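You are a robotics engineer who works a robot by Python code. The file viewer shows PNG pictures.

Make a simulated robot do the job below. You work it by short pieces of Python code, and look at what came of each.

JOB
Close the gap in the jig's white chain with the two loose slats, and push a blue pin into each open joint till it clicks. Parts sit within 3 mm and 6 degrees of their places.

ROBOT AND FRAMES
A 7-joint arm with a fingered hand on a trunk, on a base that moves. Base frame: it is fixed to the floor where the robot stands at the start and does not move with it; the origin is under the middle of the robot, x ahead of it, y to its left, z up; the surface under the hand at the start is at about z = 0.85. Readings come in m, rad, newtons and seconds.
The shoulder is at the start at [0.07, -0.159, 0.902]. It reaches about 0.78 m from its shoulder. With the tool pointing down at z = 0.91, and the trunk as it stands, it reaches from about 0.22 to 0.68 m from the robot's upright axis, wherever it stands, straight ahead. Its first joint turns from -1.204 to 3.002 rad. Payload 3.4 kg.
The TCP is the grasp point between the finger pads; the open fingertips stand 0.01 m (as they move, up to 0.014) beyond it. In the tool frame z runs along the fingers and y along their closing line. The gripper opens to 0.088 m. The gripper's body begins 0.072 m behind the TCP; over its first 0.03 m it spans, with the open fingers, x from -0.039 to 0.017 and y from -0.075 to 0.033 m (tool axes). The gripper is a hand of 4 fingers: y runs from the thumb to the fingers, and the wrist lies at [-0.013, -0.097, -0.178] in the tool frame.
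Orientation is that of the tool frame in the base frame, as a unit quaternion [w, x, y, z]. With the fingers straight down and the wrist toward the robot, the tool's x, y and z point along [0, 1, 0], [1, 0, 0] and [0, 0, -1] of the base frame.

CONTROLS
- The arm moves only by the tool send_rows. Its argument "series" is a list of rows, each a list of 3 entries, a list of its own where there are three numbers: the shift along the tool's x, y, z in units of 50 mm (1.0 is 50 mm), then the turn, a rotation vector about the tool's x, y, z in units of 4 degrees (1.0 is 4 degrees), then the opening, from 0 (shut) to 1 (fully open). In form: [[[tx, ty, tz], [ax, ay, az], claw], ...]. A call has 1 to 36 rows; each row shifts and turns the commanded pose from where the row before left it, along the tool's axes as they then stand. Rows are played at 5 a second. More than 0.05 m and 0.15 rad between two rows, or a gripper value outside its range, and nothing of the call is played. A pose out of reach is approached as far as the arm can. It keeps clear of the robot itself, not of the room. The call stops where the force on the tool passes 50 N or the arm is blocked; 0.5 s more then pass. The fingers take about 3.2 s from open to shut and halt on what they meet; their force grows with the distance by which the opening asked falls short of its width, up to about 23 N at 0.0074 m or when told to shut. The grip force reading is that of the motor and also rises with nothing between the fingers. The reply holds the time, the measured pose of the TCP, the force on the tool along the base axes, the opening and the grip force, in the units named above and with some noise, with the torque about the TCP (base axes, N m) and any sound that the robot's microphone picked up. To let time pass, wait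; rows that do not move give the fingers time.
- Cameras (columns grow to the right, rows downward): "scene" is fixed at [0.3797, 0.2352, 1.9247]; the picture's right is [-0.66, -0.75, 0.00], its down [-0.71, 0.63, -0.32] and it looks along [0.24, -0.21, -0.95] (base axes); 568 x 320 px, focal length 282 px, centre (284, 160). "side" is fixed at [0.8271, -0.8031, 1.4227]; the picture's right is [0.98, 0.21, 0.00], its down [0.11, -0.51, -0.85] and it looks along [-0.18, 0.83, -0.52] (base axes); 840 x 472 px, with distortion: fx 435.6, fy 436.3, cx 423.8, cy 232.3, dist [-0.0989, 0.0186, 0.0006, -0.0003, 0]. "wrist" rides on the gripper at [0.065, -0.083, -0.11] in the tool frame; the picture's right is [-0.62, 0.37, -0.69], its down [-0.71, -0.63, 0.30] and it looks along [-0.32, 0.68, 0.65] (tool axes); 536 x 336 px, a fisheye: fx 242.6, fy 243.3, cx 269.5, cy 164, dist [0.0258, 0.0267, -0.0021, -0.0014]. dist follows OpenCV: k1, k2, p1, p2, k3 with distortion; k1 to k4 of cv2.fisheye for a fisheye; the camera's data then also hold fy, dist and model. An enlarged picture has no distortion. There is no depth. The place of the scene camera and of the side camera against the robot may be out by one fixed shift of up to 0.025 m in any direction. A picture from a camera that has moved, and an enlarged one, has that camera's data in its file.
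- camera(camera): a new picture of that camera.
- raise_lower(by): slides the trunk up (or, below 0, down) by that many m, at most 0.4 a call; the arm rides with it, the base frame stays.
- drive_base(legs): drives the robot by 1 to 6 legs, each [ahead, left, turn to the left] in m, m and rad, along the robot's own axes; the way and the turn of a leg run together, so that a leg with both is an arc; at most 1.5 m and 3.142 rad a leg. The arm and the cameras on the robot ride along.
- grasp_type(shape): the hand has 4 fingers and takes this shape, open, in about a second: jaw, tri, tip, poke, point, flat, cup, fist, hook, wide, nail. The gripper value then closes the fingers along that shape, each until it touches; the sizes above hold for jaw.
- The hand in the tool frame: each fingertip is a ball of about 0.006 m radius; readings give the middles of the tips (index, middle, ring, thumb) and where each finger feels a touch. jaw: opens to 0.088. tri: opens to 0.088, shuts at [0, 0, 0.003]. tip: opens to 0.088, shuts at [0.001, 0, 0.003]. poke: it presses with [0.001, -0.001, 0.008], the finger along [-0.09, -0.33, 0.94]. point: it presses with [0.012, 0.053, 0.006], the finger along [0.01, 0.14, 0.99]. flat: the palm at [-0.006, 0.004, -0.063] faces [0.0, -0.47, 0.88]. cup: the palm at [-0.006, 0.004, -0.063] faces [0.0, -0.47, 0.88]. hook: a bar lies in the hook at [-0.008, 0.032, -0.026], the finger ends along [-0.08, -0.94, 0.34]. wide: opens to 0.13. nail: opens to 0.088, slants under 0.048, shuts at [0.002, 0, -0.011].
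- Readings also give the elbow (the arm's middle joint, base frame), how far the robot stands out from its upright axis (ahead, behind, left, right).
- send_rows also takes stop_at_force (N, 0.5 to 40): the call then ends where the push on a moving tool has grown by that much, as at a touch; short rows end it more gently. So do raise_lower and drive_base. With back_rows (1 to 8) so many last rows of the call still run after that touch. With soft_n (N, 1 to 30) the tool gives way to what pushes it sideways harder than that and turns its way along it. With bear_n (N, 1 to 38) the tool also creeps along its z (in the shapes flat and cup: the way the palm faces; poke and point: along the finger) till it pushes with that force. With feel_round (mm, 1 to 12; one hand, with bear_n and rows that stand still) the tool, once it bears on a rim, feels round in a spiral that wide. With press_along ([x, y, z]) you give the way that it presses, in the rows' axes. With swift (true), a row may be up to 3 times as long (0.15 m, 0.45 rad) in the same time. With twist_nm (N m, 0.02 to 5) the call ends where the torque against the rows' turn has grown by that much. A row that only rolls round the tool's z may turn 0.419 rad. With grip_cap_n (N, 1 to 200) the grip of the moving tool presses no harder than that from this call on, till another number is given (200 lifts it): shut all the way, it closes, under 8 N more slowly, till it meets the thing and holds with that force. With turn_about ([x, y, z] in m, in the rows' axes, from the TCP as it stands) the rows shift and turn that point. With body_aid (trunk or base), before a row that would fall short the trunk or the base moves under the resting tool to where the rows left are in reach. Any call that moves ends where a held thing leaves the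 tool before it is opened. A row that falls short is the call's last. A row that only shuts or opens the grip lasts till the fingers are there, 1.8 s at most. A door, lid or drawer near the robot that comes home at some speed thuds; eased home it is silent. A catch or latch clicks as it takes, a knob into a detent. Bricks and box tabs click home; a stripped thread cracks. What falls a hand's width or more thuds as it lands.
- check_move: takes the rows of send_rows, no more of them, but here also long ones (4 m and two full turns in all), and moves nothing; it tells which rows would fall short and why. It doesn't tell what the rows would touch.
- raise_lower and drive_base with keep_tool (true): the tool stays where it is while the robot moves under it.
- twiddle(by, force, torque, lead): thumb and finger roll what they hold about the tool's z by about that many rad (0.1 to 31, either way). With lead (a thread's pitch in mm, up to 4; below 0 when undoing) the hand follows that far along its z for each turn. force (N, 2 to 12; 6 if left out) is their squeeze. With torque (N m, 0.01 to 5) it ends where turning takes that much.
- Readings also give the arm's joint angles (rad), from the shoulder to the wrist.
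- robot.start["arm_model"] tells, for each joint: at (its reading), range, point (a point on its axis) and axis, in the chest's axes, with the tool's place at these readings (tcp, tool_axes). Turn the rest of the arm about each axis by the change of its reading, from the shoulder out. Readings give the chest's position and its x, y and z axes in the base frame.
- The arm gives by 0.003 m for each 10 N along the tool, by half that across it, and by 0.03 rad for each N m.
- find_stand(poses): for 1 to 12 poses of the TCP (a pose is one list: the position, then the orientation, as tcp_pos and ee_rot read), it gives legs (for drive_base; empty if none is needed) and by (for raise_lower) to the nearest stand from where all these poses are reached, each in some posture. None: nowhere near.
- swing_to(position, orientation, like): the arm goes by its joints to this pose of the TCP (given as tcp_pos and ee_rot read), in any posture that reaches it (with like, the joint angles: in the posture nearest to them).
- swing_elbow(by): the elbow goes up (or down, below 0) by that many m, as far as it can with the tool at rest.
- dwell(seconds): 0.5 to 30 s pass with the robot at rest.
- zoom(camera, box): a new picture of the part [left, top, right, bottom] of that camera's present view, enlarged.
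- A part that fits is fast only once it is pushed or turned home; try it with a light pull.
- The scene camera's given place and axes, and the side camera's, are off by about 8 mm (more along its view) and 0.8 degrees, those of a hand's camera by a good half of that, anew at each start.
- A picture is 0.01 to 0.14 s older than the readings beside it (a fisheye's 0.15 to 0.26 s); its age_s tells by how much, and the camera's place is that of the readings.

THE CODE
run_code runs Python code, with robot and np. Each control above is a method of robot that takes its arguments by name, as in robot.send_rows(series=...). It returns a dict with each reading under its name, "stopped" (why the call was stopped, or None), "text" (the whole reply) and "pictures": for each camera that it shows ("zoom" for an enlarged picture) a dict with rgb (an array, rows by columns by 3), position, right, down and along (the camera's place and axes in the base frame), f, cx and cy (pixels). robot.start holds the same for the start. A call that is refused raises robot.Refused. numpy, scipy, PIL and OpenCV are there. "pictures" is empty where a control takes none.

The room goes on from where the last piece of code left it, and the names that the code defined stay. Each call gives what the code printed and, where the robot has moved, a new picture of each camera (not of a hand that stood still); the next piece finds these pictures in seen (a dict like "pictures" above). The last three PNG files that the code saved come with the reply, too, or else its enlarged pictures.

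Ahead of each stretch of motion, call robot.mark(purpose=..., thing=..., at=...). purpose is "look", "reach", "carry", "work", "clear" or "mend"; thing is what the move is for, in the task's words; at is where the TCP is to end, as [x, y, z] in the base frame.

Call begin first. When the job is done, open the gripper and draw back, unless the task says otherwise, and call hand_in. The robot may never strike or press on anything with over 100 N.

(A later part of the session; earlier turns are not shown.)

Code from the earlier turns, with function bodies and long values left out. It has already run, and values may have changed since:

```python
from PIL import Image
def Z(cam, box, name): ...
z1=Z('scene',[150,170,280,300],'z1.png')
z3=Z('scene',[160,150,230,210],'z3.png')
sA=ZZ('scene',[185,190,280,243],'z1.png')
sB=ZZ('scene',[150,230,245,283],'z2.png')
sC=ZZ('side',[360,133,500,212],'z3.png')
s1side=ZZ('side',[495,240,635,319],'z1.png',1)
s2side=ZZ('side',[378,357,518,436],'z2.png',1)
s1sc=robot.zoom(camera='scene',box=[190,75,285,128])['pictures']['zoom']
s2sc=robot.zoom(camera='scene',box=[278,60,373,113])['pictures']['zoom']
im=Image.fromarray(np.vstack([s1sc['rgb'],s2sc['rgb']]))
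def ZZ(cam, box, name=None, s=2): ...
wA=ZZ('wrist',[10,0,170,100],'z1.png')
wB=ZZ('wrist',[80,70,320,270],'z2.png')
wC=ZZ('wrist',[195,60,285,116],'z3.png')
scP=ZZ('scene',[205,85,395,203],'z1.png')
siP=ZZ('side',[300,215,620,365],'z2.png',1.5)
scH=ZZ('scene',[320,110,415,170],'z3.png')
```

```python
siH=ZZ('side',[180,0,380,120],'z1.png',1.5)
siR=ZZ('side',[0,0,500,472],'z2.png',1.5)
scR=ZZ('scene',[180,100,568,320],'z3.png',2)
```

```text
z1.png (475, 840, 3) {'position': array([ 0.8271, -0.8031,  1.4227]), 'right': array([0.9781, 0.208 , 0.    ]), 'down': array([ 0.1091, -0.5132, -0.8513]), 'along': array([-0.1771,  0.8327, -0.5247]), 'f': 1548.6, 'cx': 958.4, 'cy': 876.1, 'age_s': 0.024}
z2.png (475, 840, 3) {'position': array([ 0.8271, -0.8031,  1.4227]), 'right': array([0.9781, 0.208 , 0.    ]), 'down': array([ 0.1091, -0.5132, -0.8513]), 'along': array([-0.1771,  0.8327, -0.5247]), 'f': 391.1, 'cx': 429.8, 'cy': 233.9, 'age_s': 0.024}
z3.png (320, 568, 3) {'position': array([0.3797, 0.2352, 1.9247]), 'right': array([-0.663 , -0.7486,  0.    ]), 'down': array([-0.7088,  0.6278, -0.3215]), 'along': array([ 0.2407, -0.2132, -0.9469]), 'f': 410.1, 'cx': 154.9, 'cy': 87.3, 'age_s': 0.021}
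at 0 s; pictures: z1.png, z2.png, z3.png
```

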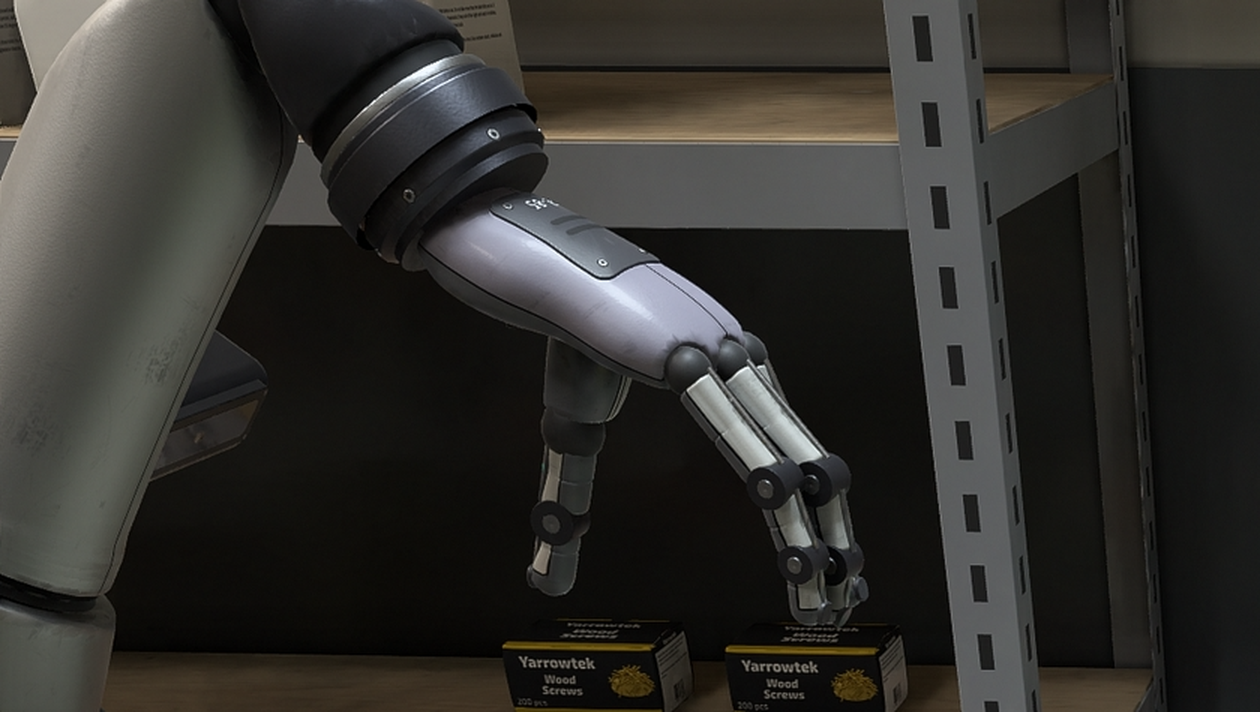

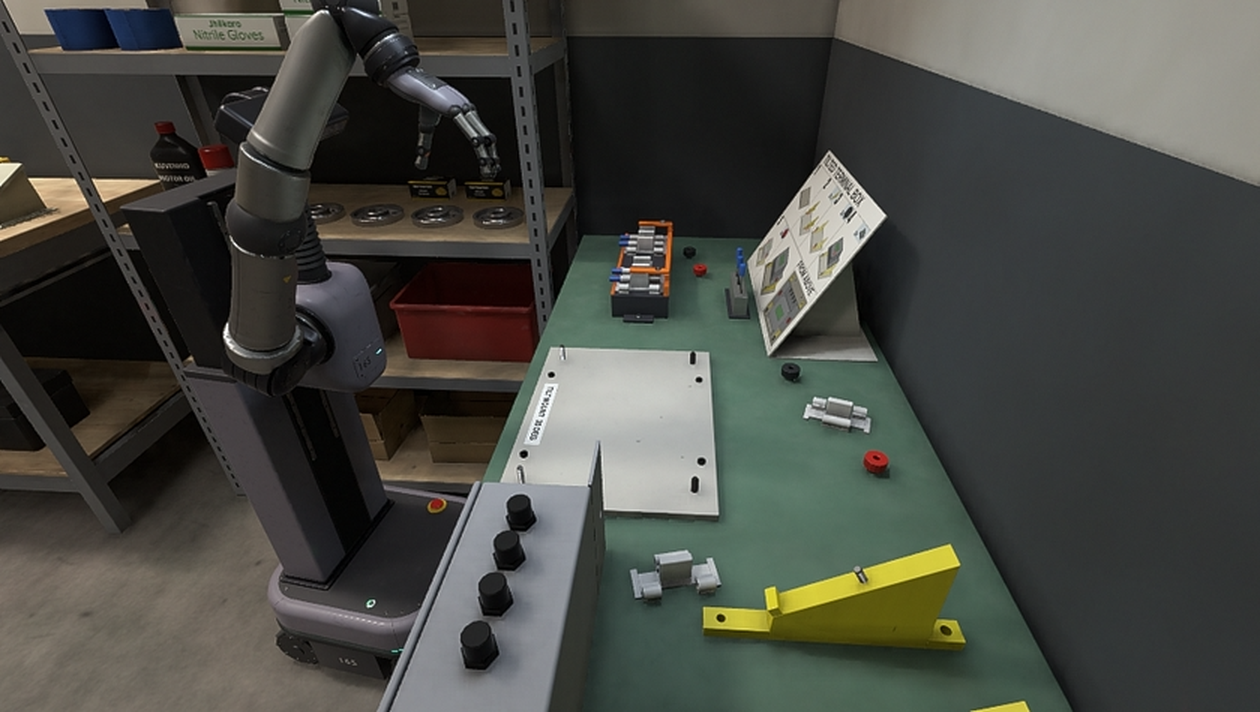

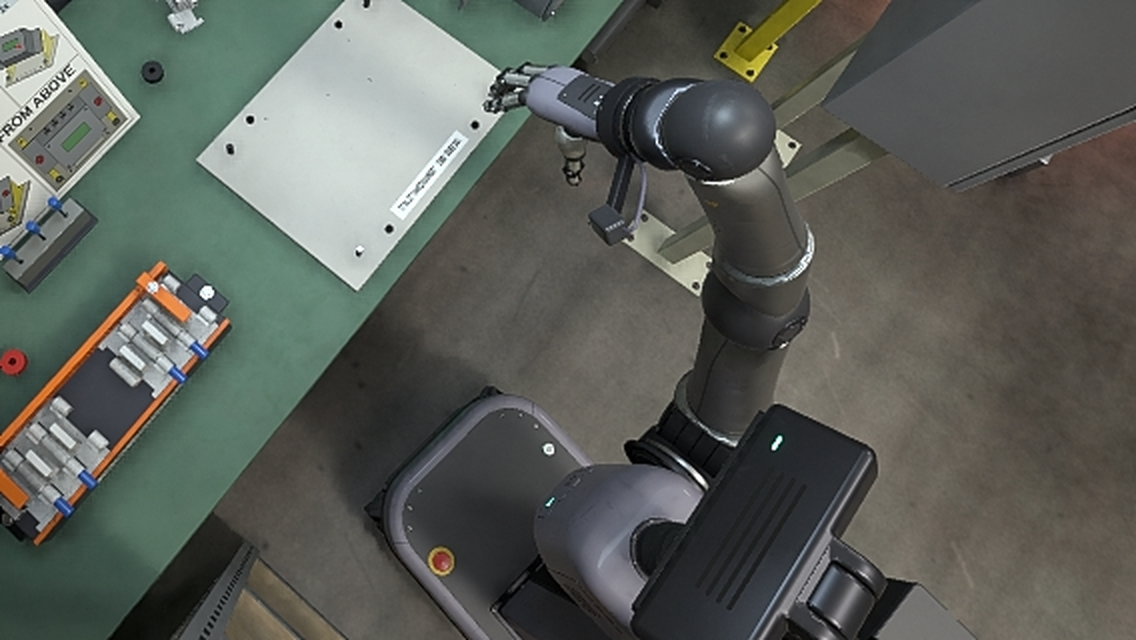

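```python
from scipy.spatial.transform import Rotation as Rot
from scipy.optimize import least_squares
np.set_printoptions(precision=4,suppress=True,linewidth=160)
def q2R(q): return Rot.from_quat([q[1],q[2],q[3],q[0]]).as_matrix()
def R2q(R):
    q=Rot.from_matrix(R).as_quat(); return [q[3],q[0],q[1],q[2]]
def camid(p):
    if abs(p['position'][2]-1.9247)<1e-3: return 'scene'
    if abs(p['position'][1]+0.8031)<1e-3: return 'side'
    return 'wrist'
CAL={'scene':np.zeros(6),'side':np.zeros(6),'wrist':np.zeros(6)}
def campose(p,cal=None):
    cal=cal or CAL
    c=cal[camid(p)]
    R=np.array([p['right'],p['down'],p['along']]).T
    U,_,V=np.linalg.svd(R); R=U@V
    return np.array(p['position'])+R@c[:3], R@Rot.from_rotvec(c[3:]).as_matrix()
def proj(p,X,s=1,cal=None):
    o,R=campose(p,cal)
    Y=(np.atleast_2d(X)-o)@R
    return np.squeeze(np.stack([Y[:,0]/Y[:,2]*p['f']+p['cx'],Y[:,1]/Y[:,2]*p['f']+p['cy']],1)*s)
def ray(p,uv,s=1):
    o,R=campose(p)
    d=R@np.array([(uv[0]/s-p['cx'])/p['f'],(uv[1]/s-p['cy'])/p['f'],1]); return o,d/np.linalg.norm(d)
def onz(p,uv,z,s=1):
    o,d=ray(p,uv,s); return o+d*(z-o[2])/d[2]
def tri(obs):
    A=np.zeros((3,3));b=np.zeros(3)
    for p,s,uv in obs:
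        o,d=ray(p,uv,s); M=np.eye(3)-np.outer(d,d); A+=M;b+=M@o
    return np.linalg.solve(A,b)
OBS={
'P1':[(scP,2,(271,379)),(siP,1.5,(666,130)),(wB,2,(485,194))],
'P2':[(scP,2,(569,623)),(siP,1.5,(216,117)),(wB,2,(118,522))],
'P3':[(scP,2,(588,39)),(siP,1.5,(694,597)),(wB,2,(880,542))],
'S1':[(scP,2,(370,304)),(siP,1.5,(638,207)),(wB,2,(589,308))],
'S2':[(scP,2,(629,508)),(siP,1.5,(217,192)),(wB,2,(348,601))],
'S3':[(scP,2,(534,127)),(siP,1.5,(645,439)),(wB,2,(797,488))],
'S4':[(scP,2,(789,314)),(siP,1.5,(138,418)),(wB,2,(658,788))],
'D1':[(scP,2,(515,258)),(siP,1.5,(530,316)),(wB,2,(665,464))],
'D2':[(scP,2,(593,230)),(siP,1.5,(465,385)),(wB,2,(710,548))],
'D3':[(scP,2,(553,156)),(siP,1.5,(590,430)),(wB,2,(773,507))],
'nutK':[(s1sc,2,(474,590)),(s1side,1,(214,29)),(wC,2,(190,334))],
'nutR':[(s1sc,2,(718,47)),(s1side,1,(580,415)),(wC,2,(878,768))],
'boltB':[(sA,2,(762,126)),(sC,2,(707,873)),(wB,2,(103,131))],
'boltN':[(sA,2,(539,104)),(sC,2,(883,451)),(wA,2,(699,824))],
'boltF':[(sB,2,(277,377)),(sC,2,(925,40)),(wA,2,(40,261))],
'nutR2':[(z1,1,(202,133.5)),(sC,2,(1255,447)),(wA,2,(523,637))],
'pin1':[(z3,1,(287,102)),(sC,2,(1632,427)),(wA,2,(875,753))],
'pin2':[(z3,1,(246,146)),(sC,2,(1612,356)),(wA,2,(825,705))],
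'pin3':[(z3,1,(199,192)),(sC,2,(1605,288)),(wA,2,(772,648))],
}
R0=q2R(robot.start['ee_rot']); T0=np.array(robot.start['tcp_pos'])
tips0=np.array(robot.start['fingertips'])@R0.T+T0
print(proj(scH,tips0,2),proj(siH,tips0,1.5),proj(wB,tips0,2))
KNOWN=[(tips0[3],scH,2,(645,553),.002),(tips0[3],siH,1.5,(553,576),.002),(tips0[0],scH,2,(333,283),.002),(tips0[2],siH,1.5,(808,605),.002)]
def BA(verbose=True):
    names=list(OBS)
    x0=np.concatenate([CAL['scene'],CAL['side'],CAL['wrist']]+[tri(OBS[n]) for n in names])
    def res(x):
        cal={'scene':x[:6],'side':x[6:12],'wrist':x[12:18]}
        P=dict(zip(names,x[18:].reshape(-1,3)))
        r=[x[:3]/.018,x[3:6]/.012,x[6:9]/.018,x[9:12]/.012,x[12:15]/.004,x[15:18]/.007]
        for n in names:
            for p,s,uv in OBS[n]:
                r.append((proj(p,P[n],s,cal)-uv)/s/0.7)
        for X,p,s,uv,sg in KNOWN:
            d=np.linalg.norm(X-p['position'])
            r.append((proj(p,X,s,cal)-uv)/s/p['f']*d/sg)
        for grp in (['P1','P2','P3','D1','D2','D3'],['S1','S2','S3','S4'],['nutK','nutR','nutR2'],['boltN','boltF'],['pin1','pin2','pin3']):
            z=np.array([P[g][2] for g in grp]); r.append((z-z.mean())/.0003)
        return np.concatenate(r)
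    s=least_squares(res,x0,loss='soft_l1',x_scale=0.01)
    x=s.x
    CAL.update({'scene':x[:6],'side':x[6:12],'wrist':x[12:18]})
    P=dict(zip(names,x[18:].reshape(-1,3)))
    if verbose:
        print(CAL,s.cost)
        for n in names: print(n,P[n],[np.round(proj(p,P[n],s_)-uv,1).tolist() for p,s_,uv in OBS[n]])
        for X,p,s_,uv,sg in KNOWN: print(proj(p,X,s_)-uv)
    return P
P=BA()
```

```text
[[423.3545 246.4798]
 [456.7892 214.1324]
 [494.7128 177.0586]
 [725.5719 507.2011]] [[849.2278 643.6099]
 [833.712  657.0166]
 [814.9366 661.7356]
 [555.9129 625.7469]] [[ 921.4378  479.784 ]
 [ 957.157   522.0894]
 [1001.686   560.9398]
 [ 704.7707  943.1463]]
{'scene': array([ 0.0152, -0.0064,  0.0205,  0.0058,  0.0144, -0.0031]), 'side': array([ 0.0039,  0.0125,  0.002 , -0.0052, -0.0047,  0.0001]), 'wrist': array([-0.0003, -0.0003, -0.005 , -0.0006, -0.0021,  0.0033])} 12.225083728914584
P1 [0.7554 0.0649 0.8673] [[-0.9, -1.0], [-0.5, 0.6], [-0.4, -0.3]]
P2 [0.4801 0.0238 0.8672] [[0.9, 0.6], [-0.1, -0.8], [0.6, -0.4]]
P3 [ 0.8123 -0.303   0.8671] [[0.6, -1.9], [-0.2, -0.6], [1.2, -0.5]]
S1 [ 0.7506 -0.0261  0.8715] [[0.2, -0.3], [-0.1, -0.1], [-0.0, -0.2]]
S2 [ 0.5125 -0.0621  0.8715] [[-0.2, -0.3], [0.2, 0.4], [-0.6, 0.3]]
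S3 [ 0.7797 -0.2156  0.8715] [[0.5, -0.3], [-0.1, -0.0], [-0.1, -0.6]]
S4 [ 0.5414 -0.2516  0.8715] [[-0.0, 0.3], [0.1, -0.1], [0.3, 0.1]]
D1 [ 0.7089 -0.1314  0.8674] [[-0.2, 0.6], [0.3, 0.6], [-0.7, 0.4]]
D2 [ 0.6876 -0.1912  0.8673] [[-0.2, 0.2], [-0.0, 0.2], [-0.1, -0.0]]
D3 [ 0.753  -0.2105  0.8673] [[-0.1, 0.6], [0.0, 0.3], [-0.0, -0.2]]
nutK [0.8951 0.03   0.877 ] [[0.2, -0.1], [-0.1, -0.0], [0.1, -0.2]]
nutR [ 1.0074 -0.1682  0.8771] [[-0.3, 0.9], [0.1, 0.1], [0.2, 0.3]]
boltB [0.6062 0.1683 0.8688] [[0.1, -0.9], [0.3, -0.2], [-2.5, 0.8]]
boltN [0.6352 0.216  0.9509] [[-0.4, 0.1], [-0.4, 0.1], [0.7, 0.0]]
boltF [0.5954 0.4755 0.9509] [[0.1, -0.0], [0.1, 0.1], [0.0, -0.2]]
nutR2 [0.6951 0.402  0.877 ] [[0.3, 0.1], [-0.1, 0.4], [0.6, -2.6]]
pin1 [0.7943 0.2421 0.9598] [[0.1, -0.0], [0.2, -0.4], [-0.8, 1.1]]
pin2 [0.7871 0.2798 0.9599] [[0.0, 0.4], [0.3, 0.3], [0.2, 0.4]]
pin3 [0.7824 0.32   0.9598] [[-0.3, -0.2], [-0.3, -0.6], [-0.0, 1.4]]
[-0.6327  0.5025]
[-0.579  -2.8012]
[4.906  1.8967]
[3.1299 1.8493]
at 0 s; pictures: none, as the robot has not moved
```

```python
def T(*obs):
    X=tri(obs); print(X,[np.round(proj(p,X,s)-uv,1).tolist() for p,s,uv in obs]); return X
print('slat A runner corners')
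a1=T((s1side,1,(283,186)),(s1sc,2,(598,434)),(wC,2,(405,571)))
a2=T((s1side,1,(267,244)),(s1sc,2,(688,388)),(wC,2,(486,686)))
a3=T((s1side,1,(549,308)),(s1sc,2,(559,194)),(wC,2,(676,589)))
print(np.linalg.norm(a1-a2),np.linalg.norm(a3-a2))
print('tab top A'); 
ta=T((s1side,1,(427,172)),(s1sc,2,(566,266)),(wC,2,(616,521)))
print('holes')
h1=T((s1sc,2,(581,409)),(wC,2,(439,545)))
h2=T((s1sc,2,(648,318)),(wC,2,(565,647)))
h3=T((s1sc,2,(500,283)),(wC,2,(567,489)))
print(np.linalg.norm(h1-h3))
print('slat B')
b1=T((s2side,1,(217,210)),(s2sc,2,(664,1043-640)))
b2=T((s2side,1,(237,330)),(s2sc,2,(703,970-640)))
b3=T((s2side,1,(562,159)),(s2sc,2,(426,945-640)))
b4=T((s2side,1,(601,273)),(s2sc,2,(465,872-640)))
tb=T((s2side,1,(408,160)),(s2sc,2,(577,905-640)))
print(np.linalg.norm(b1-b2),np.linalg.norm(b1-b3),np.linalg.norm(b4-b3),np.linalg.norm(b4-b2))
print('jig')
j1=T((sA,2,(456,397)),(sC,2,(742,359)))
j2=T((sA,2,(547,294)),(sC,2,(732,426)))
j3=T((sB,2,(587,240)),(sC,2,(772,184)))
j4=T((sB,2,(487,352)),(sC,2,(781,130)))
print(np.linalg.norm(j1-j2),np.linalg.norm(j1-j3),np.linalg.norm(j4-j3),np.linalg.norm(j4-j2))
print('rail')
T((sA,2,(839,236)),(sC,2,(493,684)))
T((sA,2,(854,249)),(sC,2,(467,684)))
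T((sA,2,(864,275)),(sC,2,(475,888)),(wA,2,(622,1015)))
T((scP,2,(203,568)),(sC,2,(978,573)),(wA,2,(771,882)))
T((sB,2,(781,303)),(sC,2,(581,324)),(wA,2,(137,610)))
T((sA,2,(551,565)),(sC,2,(552,450)),(wA,2,(363,769)))
```

```text
slat A runner corners
[ 0.9223 -0.0423  0.8591] [[0.3, 0.6], [0.3, 2.6], [3.1, -1.0]]
[ 0.9163 -0.0774  0.8592] [[0.5, -0.5], [-0.8, 1.5], [1.8, 1.7]]
[ 1.0088 -0.0932  0.859 ] [[-1.1, -0.2], [-1.0, -1.6], [-1.0, 1.0]]
0.03558885898637314 0.09385791485289988
tab top A
[ 0.9653 -0.0674  0.8903] [[-1.3, 1.1], [-0.8, 0.5], [1.8, -1.0]]
holes
[ 0.9315 -0.0428  0.8652] [[-0.3, 0.6], [0.9, 0.3]]
[ 0.9439 -0.0831  0.8659] [[-0.0, 0.1], [0.1, 0.0]]
[ 0.9892 -0.0529  0.866 ] [[0.1, -0.3], [-0.4, -0.2]]
0.05859933958480447
slat B
[ 0.7252 -0.3967  0.8612] [[-0.5, 0.1], [-0.4, -0.2]]
[ 0.738  -0.4294  0.8602] [[-1.2, 0.2], [-0.7, -0.4]]
[ 0.8115 -0.361   0.8604] [[-0.6, 0.1], [-0.4, -0.3]]
[ 0.8251 -0.3935  0.8597] [[-1.4, 0.3], [-0.8, -0.6]]
[ 0.775  -0.3951  0.8922] [[0.1, -0.0], [0.1, 0.0]]
0.035197249316492714 0.09337427359113736 0.03533776562591819 0.094242914793572
jig
[0.5882 0.2848 0.9398] [[-1.2, -0.7], [-1.6, 0.4]]
[0.594  0.248  0.9394] [[-1.1, -0.7], [-1.6, 0.4]]
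[0.5716 0.3959 0.9395] [[-0.6, -0.3], [-0.7, 0.2]]
[0.566  0.433  0.9397] [[-0.5, -0.3], [-0.6, 0.2]]
0.037306917159993104 0.11232028804046693 0.03746282938357081 0.1870852630663646
rail
[0.5572 0.174  0.907 ] [[-0.2, -0.1], [-0.3, 0.1]]
[0.5515 0.1732 0.9068] [[-0.5, -0.3], [-0.8, 0.1]]
[0.5523 0.1736 0.8568] [[-0.8, -1.8], [2.8, -2.6], [-1.5, 1.5]]
[0.6591 0.189  0.9336] [[0.0, -2.1], [-10.6, 12.8], [-1.2, -5.8]]
[0.5279 0.3711 0.9081] [[0.6, -0.0], [-0.7, 1.8], [-0.6, -1.7]]
[0.5399 0.2953 0.9084] [[-0.9, -2.5], [0.3, -0.4], [-2.5, 0.0]]
at 0 s; pictures: none, as the robot has not moved
```

```python
wF=ZZ('wrist',[0,120,380,336],'z1.png')
scF=ZZ('scene',[330,0,568,200],'z2.png')
scG=ZZ('scene',[190,200,420,320],'z3.png')
AM=robot.start['arm_model']
qa=np.array(AM['at']); QR=np.array(AM['range']); PT=np.array(AM['point']); AX=np.array(AM['axis']); AX/=np.linalg.norm(AX,axis=1)[:,None]
def fk(q,full=False):
    R=np.eye(3); t=np.zeros(3); pts=[];axs=[]
    for i in range(7):
        pts.append(R@PT[i]+t); axs.append(R@AX[i])
        Ri=Rot.from_rotvec(AX[i]*(q[i]-qa[i])).as_matrix()
        t=t+R@(PT[i]-Ri@PT[i]); R=R@Ri
    p=R@np.array(AM['tcp'])+t; Rt=R@np.array(AM['tool_axes']).T
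    return (p,Rt,np.array(pts),np.array(axs)) if full else (p,Rt)
p,Rt,pts,axs=fk(np.zeros(7),True); print(p,Rt,pts,axs,sep='\n')
def Rdown(yaw):
    y=np.array([np.cos(np.radians(yaw)),np.sin(np.radians(yaw)),0]); z=np.array([0,0,-1.]); return np.array([np.cross(y,z),y,z]).T
def Rside(phi):
    z=np.array([np.cos(np.radians(phi)),np.sin(np.radians(phi)),0]); x=np.array([0,0,1.]); return np.array([x,np.cross(z,x),z]).T
poses={'B':([.775,-.395,.88],Rdown(112.5)),'A':([.965,-.067,.88],Rdown(-100)),'jig':([.58,.34,.93],Rdown(98.7)),'pin1':([.794,.242,.945],Rside(98.7)),'pin3':([.782,.32,.945],Rside(98.7)),'pinup':([.782,.32,1.02],Rside(98.7)),'ins0':([.43,.355,.915],Rdown(98.7)),'ins1':([.53,.295,.915],Rdown(98.7))}
r=robot.find_stand(poses=[list(p)+R2q(R) for p,R in poses.values()]); print(r['text'])
for k,(p,R) in poses.items():
    print(k,robot.find_stand(poses=[list(p)+R2q(R)])['text'])
print('table edge',onz(scP,(618,638),.856,2),onz(scP,(1130,8),.856,2))
```

```text
z1.png (536, 536, 3) {'position': array([ 0.3579, -0.0576,  1.3301]), 'right': array([ 0.3687, -0.6209,  0.6917]), 'down': array([-0.6299, -0.7142, -0.3053]), 'along': array([ 0.6836, -0.3231, -0.6545]), 'f': 196.9, 'cx': 422.0, 'cy': 113.7, 'age_s': 0.197}
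z2.png (320, 568, 3) {'position': array([0.3797, 0.2352, 1.9247]), 'right': array([-0.663 , -0.7486,  0.    ]), 'down': array([-0.7088,  0.6278, -0.3215]), 'along': array([ 0.2407, -0.2132, -0.9469]), 'f': 451.1, 'cx': 113.6, 'cy': 256.0, 'age_s': 0.021}
z3.png (320, 568, 3) {'position': array([0.3797, 0.2352, 1.9247]), 'right': array([-0.663 , -0.7486,  0.    ]), 'down': array([-0.7088,  0.6278, -0.3215]), 'along': array([ 0.2407, -0.2132, -0.9469]), 'f': 696.2, 'cx': 232.1, 'cy': -75.1, 'age_s': 0.021}
[ 0.0404 -0.1462 -0.7718]
[[ 0.0001  0.7991 -0.6012]
 [ 1.     -0.0006 -0.0007]
 [-0.0009 -0.6012 -0.7991]]
[[ 0.0697 -0.0913  0.0004]
 [ 0.0697 -0.158   0.0005]
 [ 0.0697 -0.1581 -0.0834]
 [ 0.0412 -0.1583 -0.2792]
 [ 0.0698 -0.1584 -0.3727]
 [ 0.0699 -0.1586 -0.5715]
 [ 0.0699 -0.1587 -0.6264]]
[[ 0.     -1.      0.0009]
 [-1.     -0.     -0.0004]
 [ 0.0004 -0.001  -1.    ]
 [-0.      1.     -0.0009]
 [ 0.0005 -0.0009 -1.    ]
 [-0.     -1.      0.0009]
 [ 0.0006 -0.001  -1.    ]]
legs: [[0.375, -0.15, 0.0], [0.0, 0.0, 1.047]]
by: 0.2
B legs: [[0.3, -0.3, 0.0]]
by: 0.1
A legs: [[0.45, 0.075, 0.0]]
by: 0.2
jig legs: [[0.225, 0.075, 0.0]]
by: 0.2
pin1 legs: [[0.225, 0.075, 0.0]]
by: 0.0
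pin3 legs: [[0.225, 0.075, 0.0], [0.0, 0.0, 0.262]]
by: 0.0
pinup legs: [[0.225, 0.075, 0.0], [0.0, 0.0, 0.262]]
by: 0.0
ins0 legs: [[0.15, 0.075, 0.0]]
by: 0.0
ins1 legs: [[0.15, 0.075, 0.0]]
by: 0.1
table edge [0.4517 0.0036 0.856 ] [ 0.5497 -0.6562  0.856 ]
at 0 s; pictures: scene, wrist, side, z1.png, z2.png, z3.png
```

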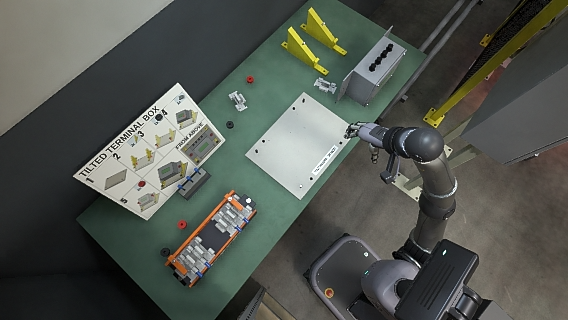

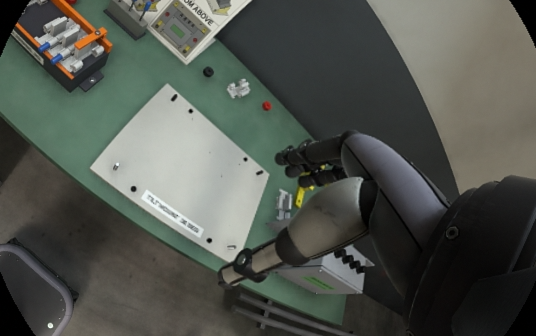

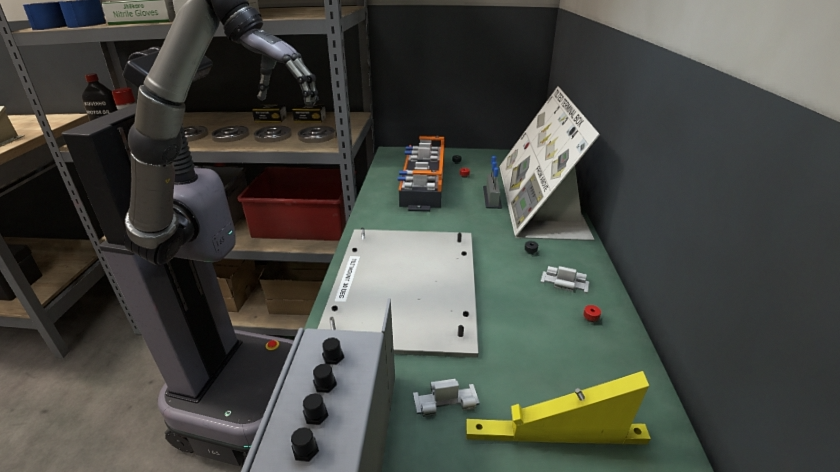

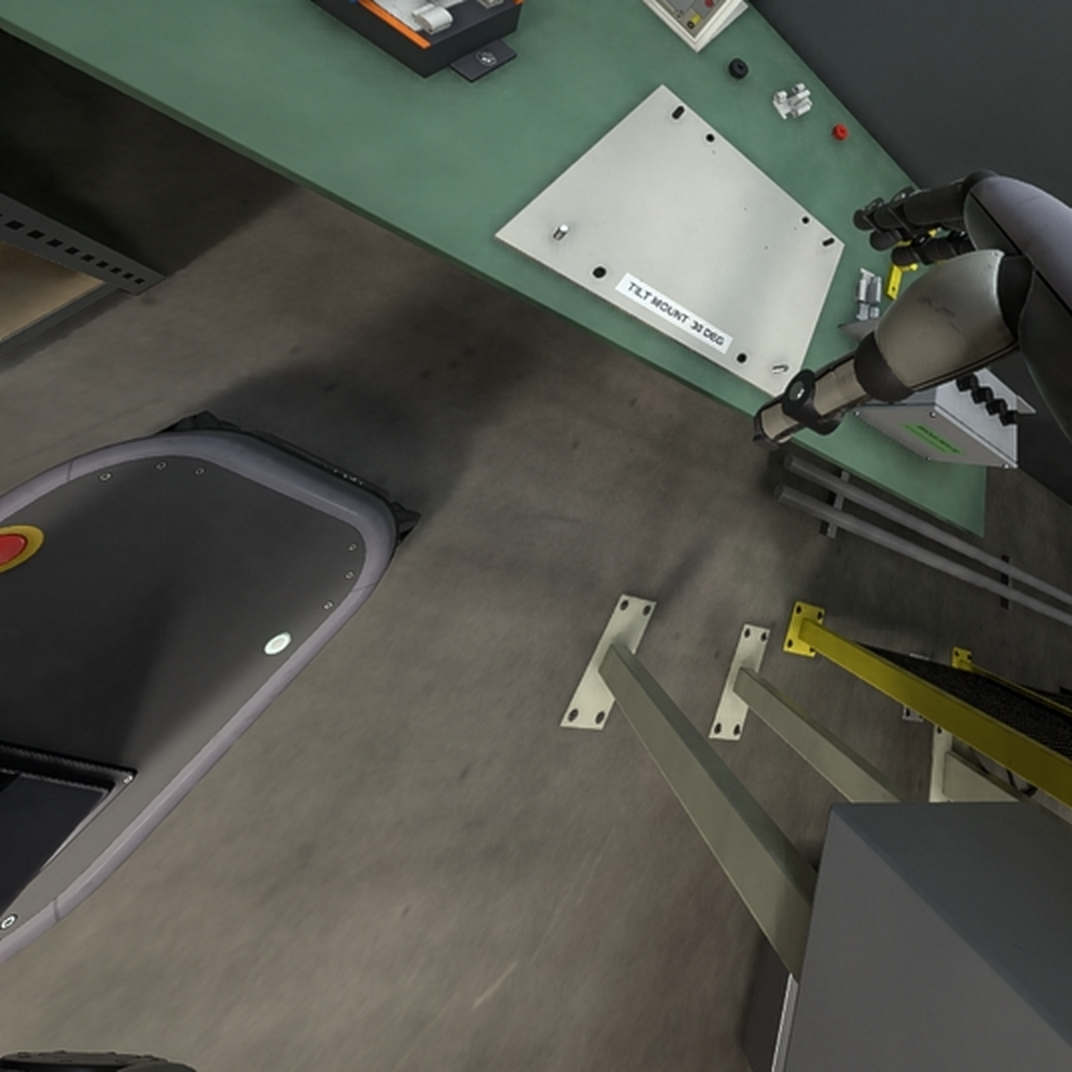

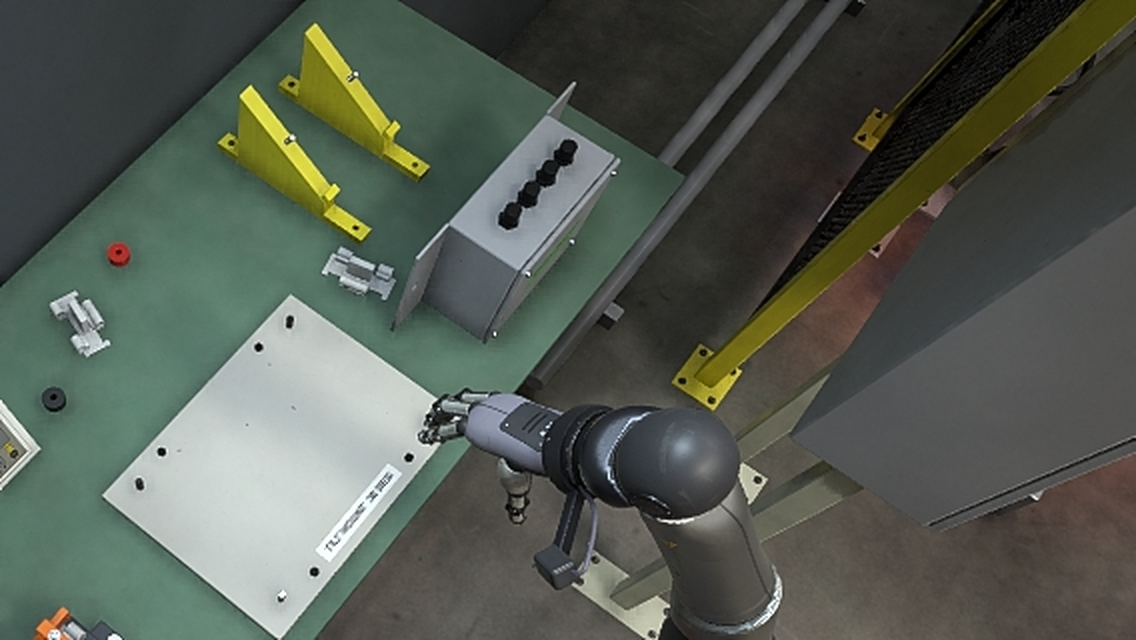

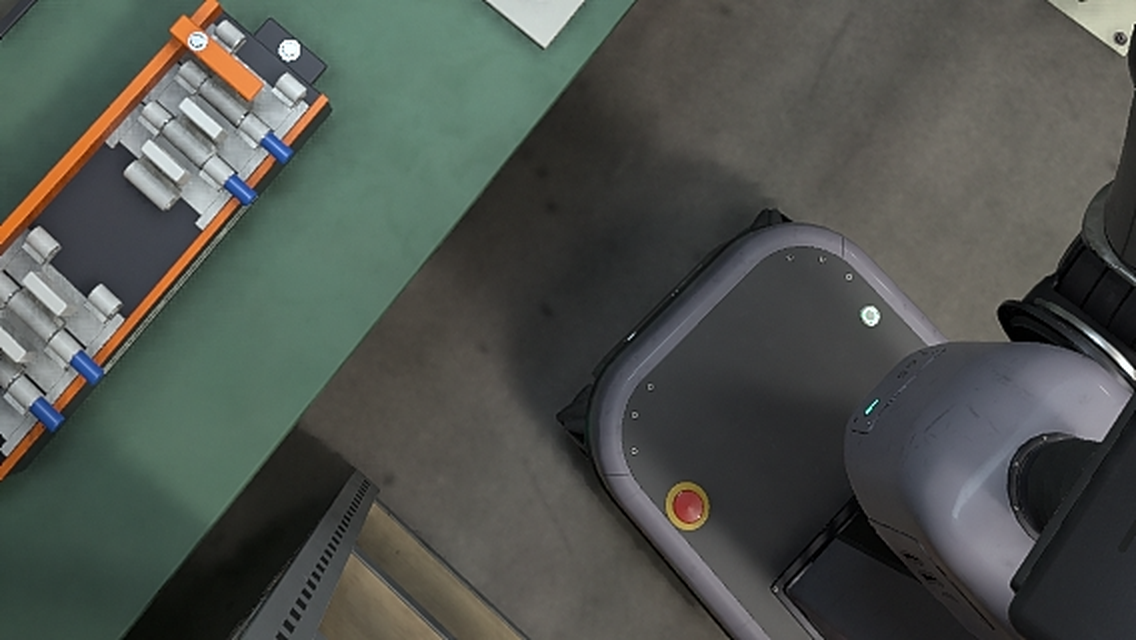

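```python
print('leg plate',onz(wF,(622,596),0,2),onz(wF,(561,726),0,2),onz(wF,(656,601),0,2))
print('pipes',onz(wF,(780,490),0.1,2),onz(wF,(790,460),0.1,2),tri([(wF,2,(780,491)),(scF,2,(533,381))]))
print('shelf post',onz(wF,(165,278),0,2),onz(scG,(378,490),0,2))
print('cabinet corner',tri([(wF,2,(831,805)),(scF,2,(792,436))]))
print('base corners',tri([(wF,2,(206,412)),(scG,2,(557,414))]),tri([(wF,2,(419,515)),(scG,2,(772,209))]))
print('column front',onz(wF,(136,771),0.29,2),onz(scG,(772,590),0.29,2), 'estop',tri([(wF,2,(8,548)),(scG,2,(688,506))]))
print('chest led',tri([(scG,2,(871,407)),(siR,1.5,(380,351))]))
print('dark',onz(wF,(290,190),0,2),onz(scG,(300,425),0,2))
print('box flange',tri([(s2sc,2,(779,891-640)),(siP,1.5,(350,383))]),tri([(s2sc,2,(896,763-640)),(siP,1.5,(326,510))]),onz(s2sc,(688,1162-640),.856,2))
print('sign',tri([(wA,2,(773,99)),(siR,1.5,(830,150))]),onz(siR,(770,357),.856,1.5),onz(wA,(570,545),.856,2), onz(siR,(887,218),1.08,1.5))
print('yellow',tri([(scF,2,(247,88)),(siR,1.5,(953,550))]),onz(scF,(360,238),.856,2))
siT=ZZ('side',[50,40,330,330],'z1.png',1.5)
```

```text
leg plate [ 0.2382 -0.693   0.    ] [ 0.0242 -0.7266  0.    ] [ 0.258  -0.7865  0.    ]
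pipes [ 0.6099 -0.9373  0.1   ] [ 0.6971 -0.9252  0.1   ] [ 0.6113 -0.9541  0.0798]
shelf post [0.3309 0.4129 0.    ] [0.2924 0.3993 0.    ]
cabinet corner [ 0.23   -0.7093  0.7847]
base corners [0.2174 0.1743 0.0911] [ 0.2229 -0.178   0.1623]
column front [-0.0283 -0.138   0.29  ] [-0.0395  0.1271  0.29  ] estop [0.0723 0.1358 0.2553]
chest led [0.1328 0.0163 0.818 ]
dark [0.542  0.4647 0.    ] [0.4152 0.4242 0.    ]
box flange [ 0.6877 -0.37    1.0188] [ 0.6971 -0.4318  1.0185] [ 0.6866 -0.3717  0.856 ]
sign [0.9426 0.5143 1.1161] [0.8616 0.0884 0.856 ] [0.801  0.4951 0.856 ] [1.0255 0.2054 1.08  ]
yellow [ 1.024  -0.4102  0.9864] [ 0.8191 -0.4417  0.856 ]
z1.png (475, 840, 3) {'position': array([ 0.8271, -0.8031,  1.4227]), 'right': array([0.9781, 0.208 , 0.    ]), 'down': array([ 0.1091, -0.5132, -0.8513]), 'along': array([-0.1771,  0.8327, -0.5247]), 'f': 654.7, 'cx': 719.4, 'cy': 316.5, 'age_s': 0.024}
at 0 s; pictures: z1.png
```

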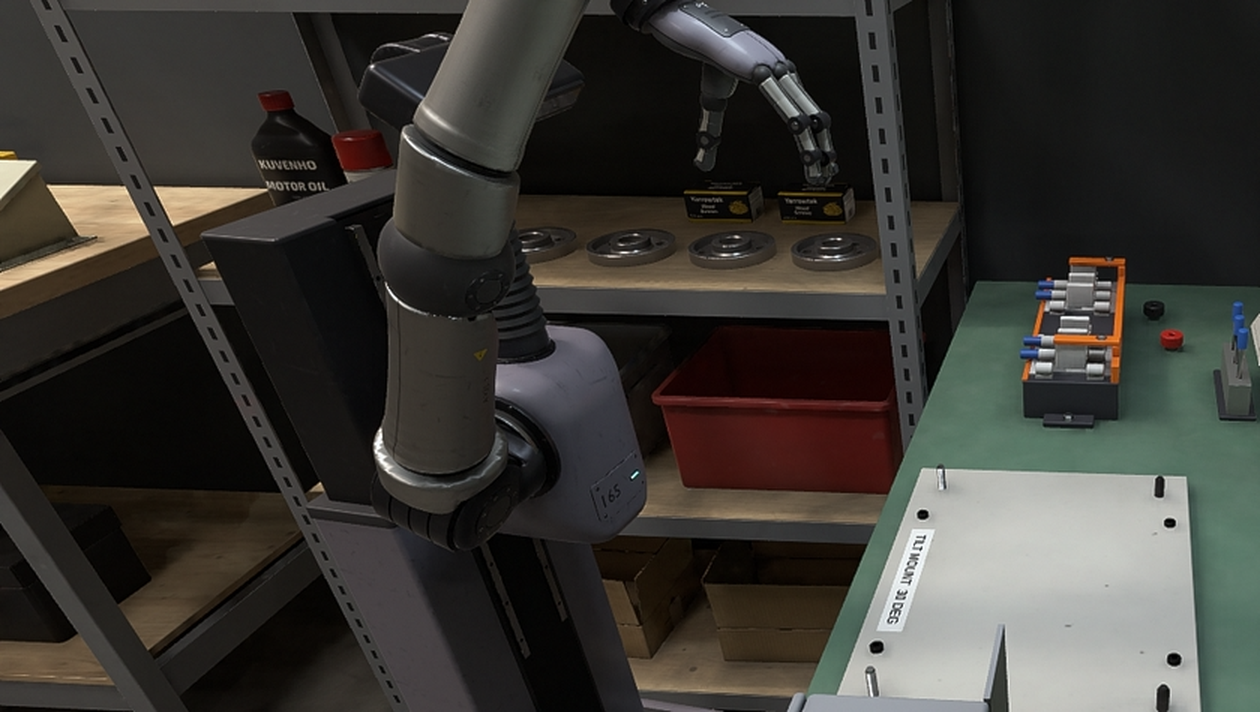

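```python
SH=np.array([0.0697,-0.158,0.0005]); WT=None
p0,Rt0,pts0,axs0=fk(np.zeros(7),True)
U,_,V=np.linalg.svd(Rt0); Rt0=U@V
WT=Rt0.T@(pts0[5]-p0); print(WT)
ey=np.array([0,1.,0]);ex=np.array([1.,0,0]);ez=np.array([0,0,1.])
def rot(ax,a): return Rot.from_rotvec(np.array(ax)*a).as_matrix()
E0=np.array([-0.0285,0,-0.2797]); F0=np.array([0.0287,0,-0.2923])
q4s=np.linspace(-0.19,2.6,600)
# joint 4 turns about +y
def swv(q4): return E0+rot(ey,q4)@F0
dS=np.array([np.linalg.norm(swv(a)) for a in q4s]); k0=dS.argmax(); print('max reach',dS.max(),q4s[k0])
def wrap(a): return (a+np.pi)%(2*np.pi)-np.pi
def ik_all(p,R,base,n=72):
    bx,by,h,cz=base; Rb=rot(ez,h)
    pc=Rb.T@(np.array(p)-[bx,by,cz]); Rc=Rb.T@R
    W=pc+Rc@WT; d=W-SH; L=np.linalg.norm(d)
    if L>dS.max(): return [],L
    q4=np.interp(-L,-dS[k0:],q4s[k0:]); v=swv(q4)
    Ra=Rot.align_vectors([d/L],[v/np.linalg.norm(v)])[0].as_matrix()
    out=[]
    for psi in np.linspace(0,2*np.pi,n,endpoint=False):
        Rs=rot(d/L,psi)@Ra
        e=Rot.from_matrix(Rs).as_euler('YXZ'); s1=-e
        for sb,s in enumerate((s1,wrap(np.array([s1[0]+np.pi,np.pi-s1[1],s1[2]+np.pi])))):
            Rw=(Rs@rot(ey,q4)).T@Rc@Rt0.T
            w1=-Rot.from_matrix(Rw).as_euler('ZYZ')
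            for w in (w1,wrap(np.array([w1[0]+np.pi,-w1[1],w1[2]+np.pi]))):
                q=np.r_[s,q4,w]; m=min((q-QR[:,0]).min(),(QR[:,1]-q).min())
                if m>0: out.append((m,q,Rb@(SH+Rs@E0)+[bx,by,cz]))
    return out,L
o,L=ik_all(T0,R0,(0,0,0,.9025)); print(L,len(o)); 
for m,q,e in o[::3]: print(round(m,2),q,e)
print(fk(o[0][1]))
poses['B']=([.775,-.395,.88],Rdown(112.5)@rot(ey,np.radians(10)))
print(poses['B'][1])
def survey(base):
    print('base',base)
    for k,(p,R) in poses.items():
        o,L=ik_all(p,R,base)
        s=f'{k} L={L:.3f} '
        print(s)
        for sg in (1,-1):
            oo=[x for x in o if x[1][5]*sg>0 and x[2][2]>0.97]
            if oo:
                m,q,e=max(oo,key=lambda x:x[0]); print('    ',sg,len(oo),round(m,2),np.round(q,2),np.round(e,2))
survey((0.33,-0.15,np.radians(45),1.17))
```

```text
[-0.0126 -0.0969 -0.1778]
max reach 0.5748536118741019 0.20125208681135226
0.5662647941706004 66
0.07 [ 2.8968  0.0508  0.3202  0.5457 -0.28   -1.7326  0.1227] [ 0.1637 -0.1632  1.1679]
0.09 [ 2.8779  0.0949  0.4895  0.5457 -0.441  -1.7488  0.1664] [ 0.1669 -0.1712  1.1665]
0.05 [ 2.8657  0.1155  0.5747  0.5457  2.6202  1.7595 -2.9544] [ 0.1689 -0.1749  1.1655]
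0.13 [ 2.836   0.1534  0.7465  0.5457 -0.682  -1.7855  0.2259] [ 0.1737 -0.1816  1.1631]
0.1 [ 2.8187  0.1703  0.8332  0.5457  2.3793  1.8007 -2.898 ] [ 0.1765 -0.1846  1.1617]
0.17 [ 2.7799  0.1993  1.0081  0.5457 -0.9229 -1.8351  0.2752] [ 0.1826 -0.1897  1.1585]
0.15 [ 2.7587  0.2112  1.0964  0.5457  2.1382  1.854  -2.8527] [ 0.1859 -0.1918  1.1567]
0.11 [ 2.7132  0.2292  1.2742  0.5457 -1.165  -1.8947  0.3114] [ 0.193  -0.195   1.1529]
0.09 [ 2.6893  0.2352  1.3636  0.5457  1.8952  1.9162 -2.8215] [ 0.1967 -0.1961  1.1509]
0.05 [ 2.6403  0.2408  1.5429  0.5457 -1.4105 -1.9609  0.332 ] [ 0.2042 -0.197   1.1468]
0.02 [ 2.6156  0.2404  1.6327  0.5457  1.6481  1.9838 -2.8067] [ 0.208  -0.197   1.1447]
0.02 [ 2.6248 -0.316  -1.5992  0.5457  1.498  -1.985  -0.2494] [ 0.2047 -0.0982  1.1422]
0.05 [ 2.6501 -0.3156 -1.5075  0.5457 -1.7267  1.9621  2.895 ] [ 0.201  -0.0982  1.1443]
0.09 [ 2.6998 -0.3082 -1.3244  0.5457  1.2508 -1.9174 -0.2349] [ 0.1935 -0.0995  1.1485]
0.09 [ 2.7239 -0.3013 -1.2333  0.5457 -1.9722  1.8958  2.9153] [ 0.1899 -0.1007  1.1506]
0.12 [ 2.7694 -0.2814 -1.0523  0.5457  1.0078 -1.8551 -0.204 ] [ 0.1831 -0.1041  1.1546]
0.05 [ 2.7905 -0.2686 -0.9627  0.5457 -2.2143  1.8361  2.9512] [ 0.1799 -0.1063  1.1564]
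0.14 [ 2.8284 -0.2378 -0.7854  0.5457  0.7666 -1.8016 -0.1589] [ 0.1741 -0.1117  1.1599]
0.0 [ 2.8451 -0.2201 -0.6977  0.5457 -2.4552  1.7863  3.0003] [ 0.1715 -0.1148  1.1615]
0.08 [ 2.8844 -0.1596 -0.4384  0.5457  0.4454 -1.7493 -0.082 ] [ 0.1654 -0.1255  1.1654]
0.06 [ 2.9065 -0.0913 -0.1838  0.5457  0.2038 -1.7273 -0.0157] [ 0.1619 -0.1377  1.1678]
0.06 [ 2.9107 -0.0196  0.0682  0.5457 -0.0382 -1.7216  0.0538] [ 0.1614 -0.1506  1.1687]
(array([ 0.442 , -0.1234,  0.3166]), array([[-0.0006,  1.    , -0.0014],
       [ 1.    ,  0.0006,  0.0014],
       [ 0.0014, -0.0014, -1.    ]]))
[[-0.9098 -0.3827 -0.1604]
 [-0.3769  0.9239 -0.0665]
 [ 0.1736  0.     -0.9848]]
base (0.33, -0.15, np.float64(0.7853981633974483), 1.17)
B L=0.458 
     1 48 0.54 [ 2.07  0.83 -1.12  1.5  -2.29  1.47  0.06] [ 0.76 -0.26  1.24]
     -1 45 0.54 [ 0.57  2.03  1.57  1.5  -0.37 -1.25 -2.25] [ 0.64 -0.44  1.25]
A L=0.548 
     1 44 0.51 [ 1.77  0.45  0.25  0.81  2.3   1.5  -0.63] [ 0.75 -0.11  1.19]
     -1 51 0.62 [ 1.78  0.24 -0.23  0.81 -0.33 -1.39  2.35] [ 0.73 -0.07  1.2 ]
jig L=0.477 
     1 22 0.3 [ 1.73  0.11  1.15  1.38  1.54  0.6  -2.71] [ 0.69 -0.02  1.2 ]
     -1 32 0.58 [ 1.39  0.18  1.6   1.38 -1.95 -0.92  0.34] [ 0.7  -0.03  1.12]
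pin1 L=0.426 
     1 30 0.84 [ 1.65  0.51  0.6   1.67 -0.64  1.16  1.07] [ 0.76 -0.12  1.17]
     -1 24 0.56 [ 1.28  0.77  1.17  1.67  2.3  -0.91 -2.4 ] [ 0.76 -0.19  1.1 ]
pin3 L=0.472 
     1 29 0.94 [ 1.    0.54  1.62  1.41 -0.85  0.7   0.5 ] [ 0.73 -0.15  1.03]
     -1 21 0.49 [ 1.2   0.53  1.32  1.41  2.37 -0.82 -2.48] [ 0.74 -0.13  1.07]
pinup L=0.439 
     1 30 0.91 [ 1.59  0.53  1.01  1.6  -0.49  0.92  0.72] [ 0.76 -0.12  1.16]
     -1 18 0.27 [ 1.3   0.62  1.41  1.6   2.59 -0.79 -2.71] [ 0.76 -0.15  1.1 ]
ins0 L=0.481 
     1 25 0.25 [ 1.31 -0.15  1.58  1.36  0.93  1.03 -2.47] [0.63 0.02 1.1 ]
     -1 25 0.25 [ 1.31 -0.15  1.58  1.36 -2.21 -1.03  0.67] [0.63 0.02 1.1 ]
ins1 L=0.426 
     1 29 0.6 [ 1.62  0.2   1.27  1.67  1.14  0.75 -2.37] [ 0.71 -0.04  1.18]
     -1 29 0.64 [ 1.36  0.24  1.56  1.67 -2.14 -0.97  0.61] [ 0.71 -0.05  1.11]
at 0 s; pictures: none, as the robot has not moved
```

```python
poses['A']=([.965,-.067,.88],Rdown(-100)@rot(ey,np.radians(10)))
poses['jig']=([.577,.36,.93],Rdown(98.7)@rot(ey,np.radians(10)))
poses['ins0']=([.435,.357,.915],Rdown(98.7))
survey((0.31,-0.15,np.radians(55),1.18))
survey((0.30,-0.19,np.radians(60),1.15))
p=ZZ('wrist',[130,200,350,336])
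im=np.clip((p['rgb']/255.)**0.55*255,0,255).astype(np.uint8); Image.fromarray(im).resize((1072,1072),Image.LANCZOS).save('z1.png')
p=ZZ('wrist',[0,60,160,260])
im=np.clip((p['rgb']/255.)**0.55*255,0,255).astype(np.uint8); Image.fromarray(im).resize((1072,1072),Image.LANCZOS).save('z2.png')
```

```text
base (0.31, -0.15, np.float64(0.9599310885968813), 1.18)
B L=0.486 
     1 46 0.5 [ 2.25  1.11 -1.28  1.33 -2.37  1.49  0.12] [ 0.74 -0.27  1.24]
     -1 38 0.53 [ 0.55  2.02  1.3   1.33 -0.11 -1.3  -2.47] [ 0.66 -0.38  1.26]
A L=0.525 
     1 49 0.68 [ 1.89  0.68  0.16  1.04  2.12  1.33 -0.4 ] [ 0.75 -0.1   1.22]
     -1 55 0.63 [ 1.8   0.25 -0.56  1.04 -0.11 -1.1   2.37] [ 0.7  -0.01  1.22]
jig L=0.486 
     1 19 0.31 [ 2.07 -0.09  0.33  1.33 -2.47  0.35  2.03] [0.6  0.05 1.29]
     -1 33 0.8 [ 1.38  0.4   1.61  1.33 -1.68 -0.83  0.2 ] [ 0.7  -0.01  1.13]
pin1 L=0.421 
     1 33 0.81 [ 1.63  0.79  0.59  1.7  -0.75  1.16  1.08] [ 0.75 -0.12  1.17]
     -1 25 0.64 [ 1.1   1.02  1.36  1.7   2.2  -0.87 -2.36] [ 0.75 -0.19  1.1 ]
pin3 L=0.463 
     1 34 1.04 [ 1.35  0.71  1.06  1.47 -0.74  0.95  0.87] [ 0.74 -0.1   1.12]
     -1 23 0.56 [ 1.12  0.77  1.41  1.47  2.3  -0.83 -2.43] [ 0.73 -0.12  1.08]
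pinup L=0.427 
     1 34 0.85 [ 1.9   0.5   0.45  1.67 -0.41  1.1   1.14] [ 0.72 -0.05  1.24]
     -1 22 0.33 [ 1.31  0.87  1.37  1.67  2.53 -0.81 -2.6 ] [ 0.75 -0.14  1.12]
ins0 L=0.455 
     1 30 0.54 [ 1.33  0.14  1.57  1.51  0.91  1.01 -2.39] [0.64 0.03 1.11]
     -1 30 0.54 [ 1.33  0.14  1.57  1.51 -2.23 -1.01  0.75] [0.64 0.03 1.11]
ins1 L=0.402 
     1 30 0.72 [ 1.89  0.34  0.91  1.79  1.12  0.5  -2.11] [ 0.69 -0.01  1.25]
     -1 29 0.72 [ 1.89  0.34  0.91  1.79 -2.02 -0.5   1.04] [ 0.69 -0.01  1.25]
base (0.3, -0.19, np.float64(1.0471975511965976), 1.15)
B L=0.471 
     1 43 0.49 [ 2.38  1.05 -1.43  1.42 -2.35  1.51  0.14] [ 0.73 -0.27  1.23]
     -1 38 0.45 [ 0.29  2.11  1.37  1.42  0.1  -1.3  -2.55] [ 0.67 -0.37  1.26]
A L=0.537 
     1 48 0.61 [ 1.92  0.68  0.09  0.93  2.22  1.4  -0.47] [ 0.73 -0.11  1.2 ]
     -1 54 0.68 [ 1.8   0.3  -0.64  0.93 -0.04 -1.22  2.33] [ 0.69 -0.03  1.19]
jig L=0.508 
     1 12 0.33 [ 2.07 -0.08  0.24  1.17 -2.52  0.48  2.17] [0.58 0.03 1.26]
     -1 34 0.8 [ 1.49  0.4   1.55  1.17 -1.51 -0.83  0.11] [ 0.68 -0.02  1.13]
pin1 L=0.424 
     1 34 0.83 [ 1.83  0.7   0.37  1.68 -0.59  1.17  1.2 ] [ 0.73 -0.11  1.18]
     -1 24 0.55 [ 1.2   1.07  1.34  1.68  2.31 -0.84 -2.4 ] [ 0.75 -0.2   1.09]
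pin3 L=0.469 
     1 33 1.08 [ 1.43  0.75  1.05  1.43 -0.65  0.89  0.85] [ 0.73 -0.11  1.1 ]
     -1 20 0.48 [ 1.11  0.82  1.54  1.43  2.38 -0.75 -2.52] [ 0.73 -0.14  1.05]
pinup L=0.439 
     1 34 0.91 [ 1.98  0.52  0.4   1.6  -0.35  1.01  1.17] [ 0.7  -0.07  1.23]
     -1 19 0.23 [ 1.31  0.91  1.47  1.6   2.63 -0.75 -2.69] [ 0.74 -0.15  1.1 ]
ins0 L=0.475 
     1 29 0.57 [ 1.5   0.17  1.48  1.39  1.12  0.93 -2.43] [0.63 0.02 1.13]
     -1 31 0.58 [ 1.44  0.17  1.55  1.39 -2.08 -0.97  0.68] [0.63 0.02 1.11]
ins1 L=0.422 
     1 30 0.71 [ 2.04  0.31  0.77  1.69  1.44  0.38 -2.28] [ 0.65 -0.02  1.26]
     -1 31 0.82 [ 1.88  0.43  1.    1.69 -1.81 -0.57  0.79] [ 0.68 -0.03  1.22]
None (536, 536, 3) {'position': array([ 0.3579, -0.0576,  1.3301]), 'right': array([ 0.3687, -0.6209,  0.6917]), 'down': array([-0.6299, -0.7142, -0.3053]), 'along': array([ 0.6836, -0.3231, -0.6545]), 'f': 457.7, 'cx': 349.9, 'cy': 18.5, 'age_s': 0.197}
None (536, 536, 3) {'position': array([ 0.3579, -0.0576,  1.3301]), 'right': array([ 0.3687, -0.6209,  0.6917]), 'down': array([-0.6299, -0.7142, -0.3053]), 'along': array([ 0.6836, -0.3231, -0.6545]), 'f': 375.1, 'cx': 716.5, 'cy': 280.1, 'age_s': 0.197}
at 0 s; pictures: z1.png, z2.png
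```

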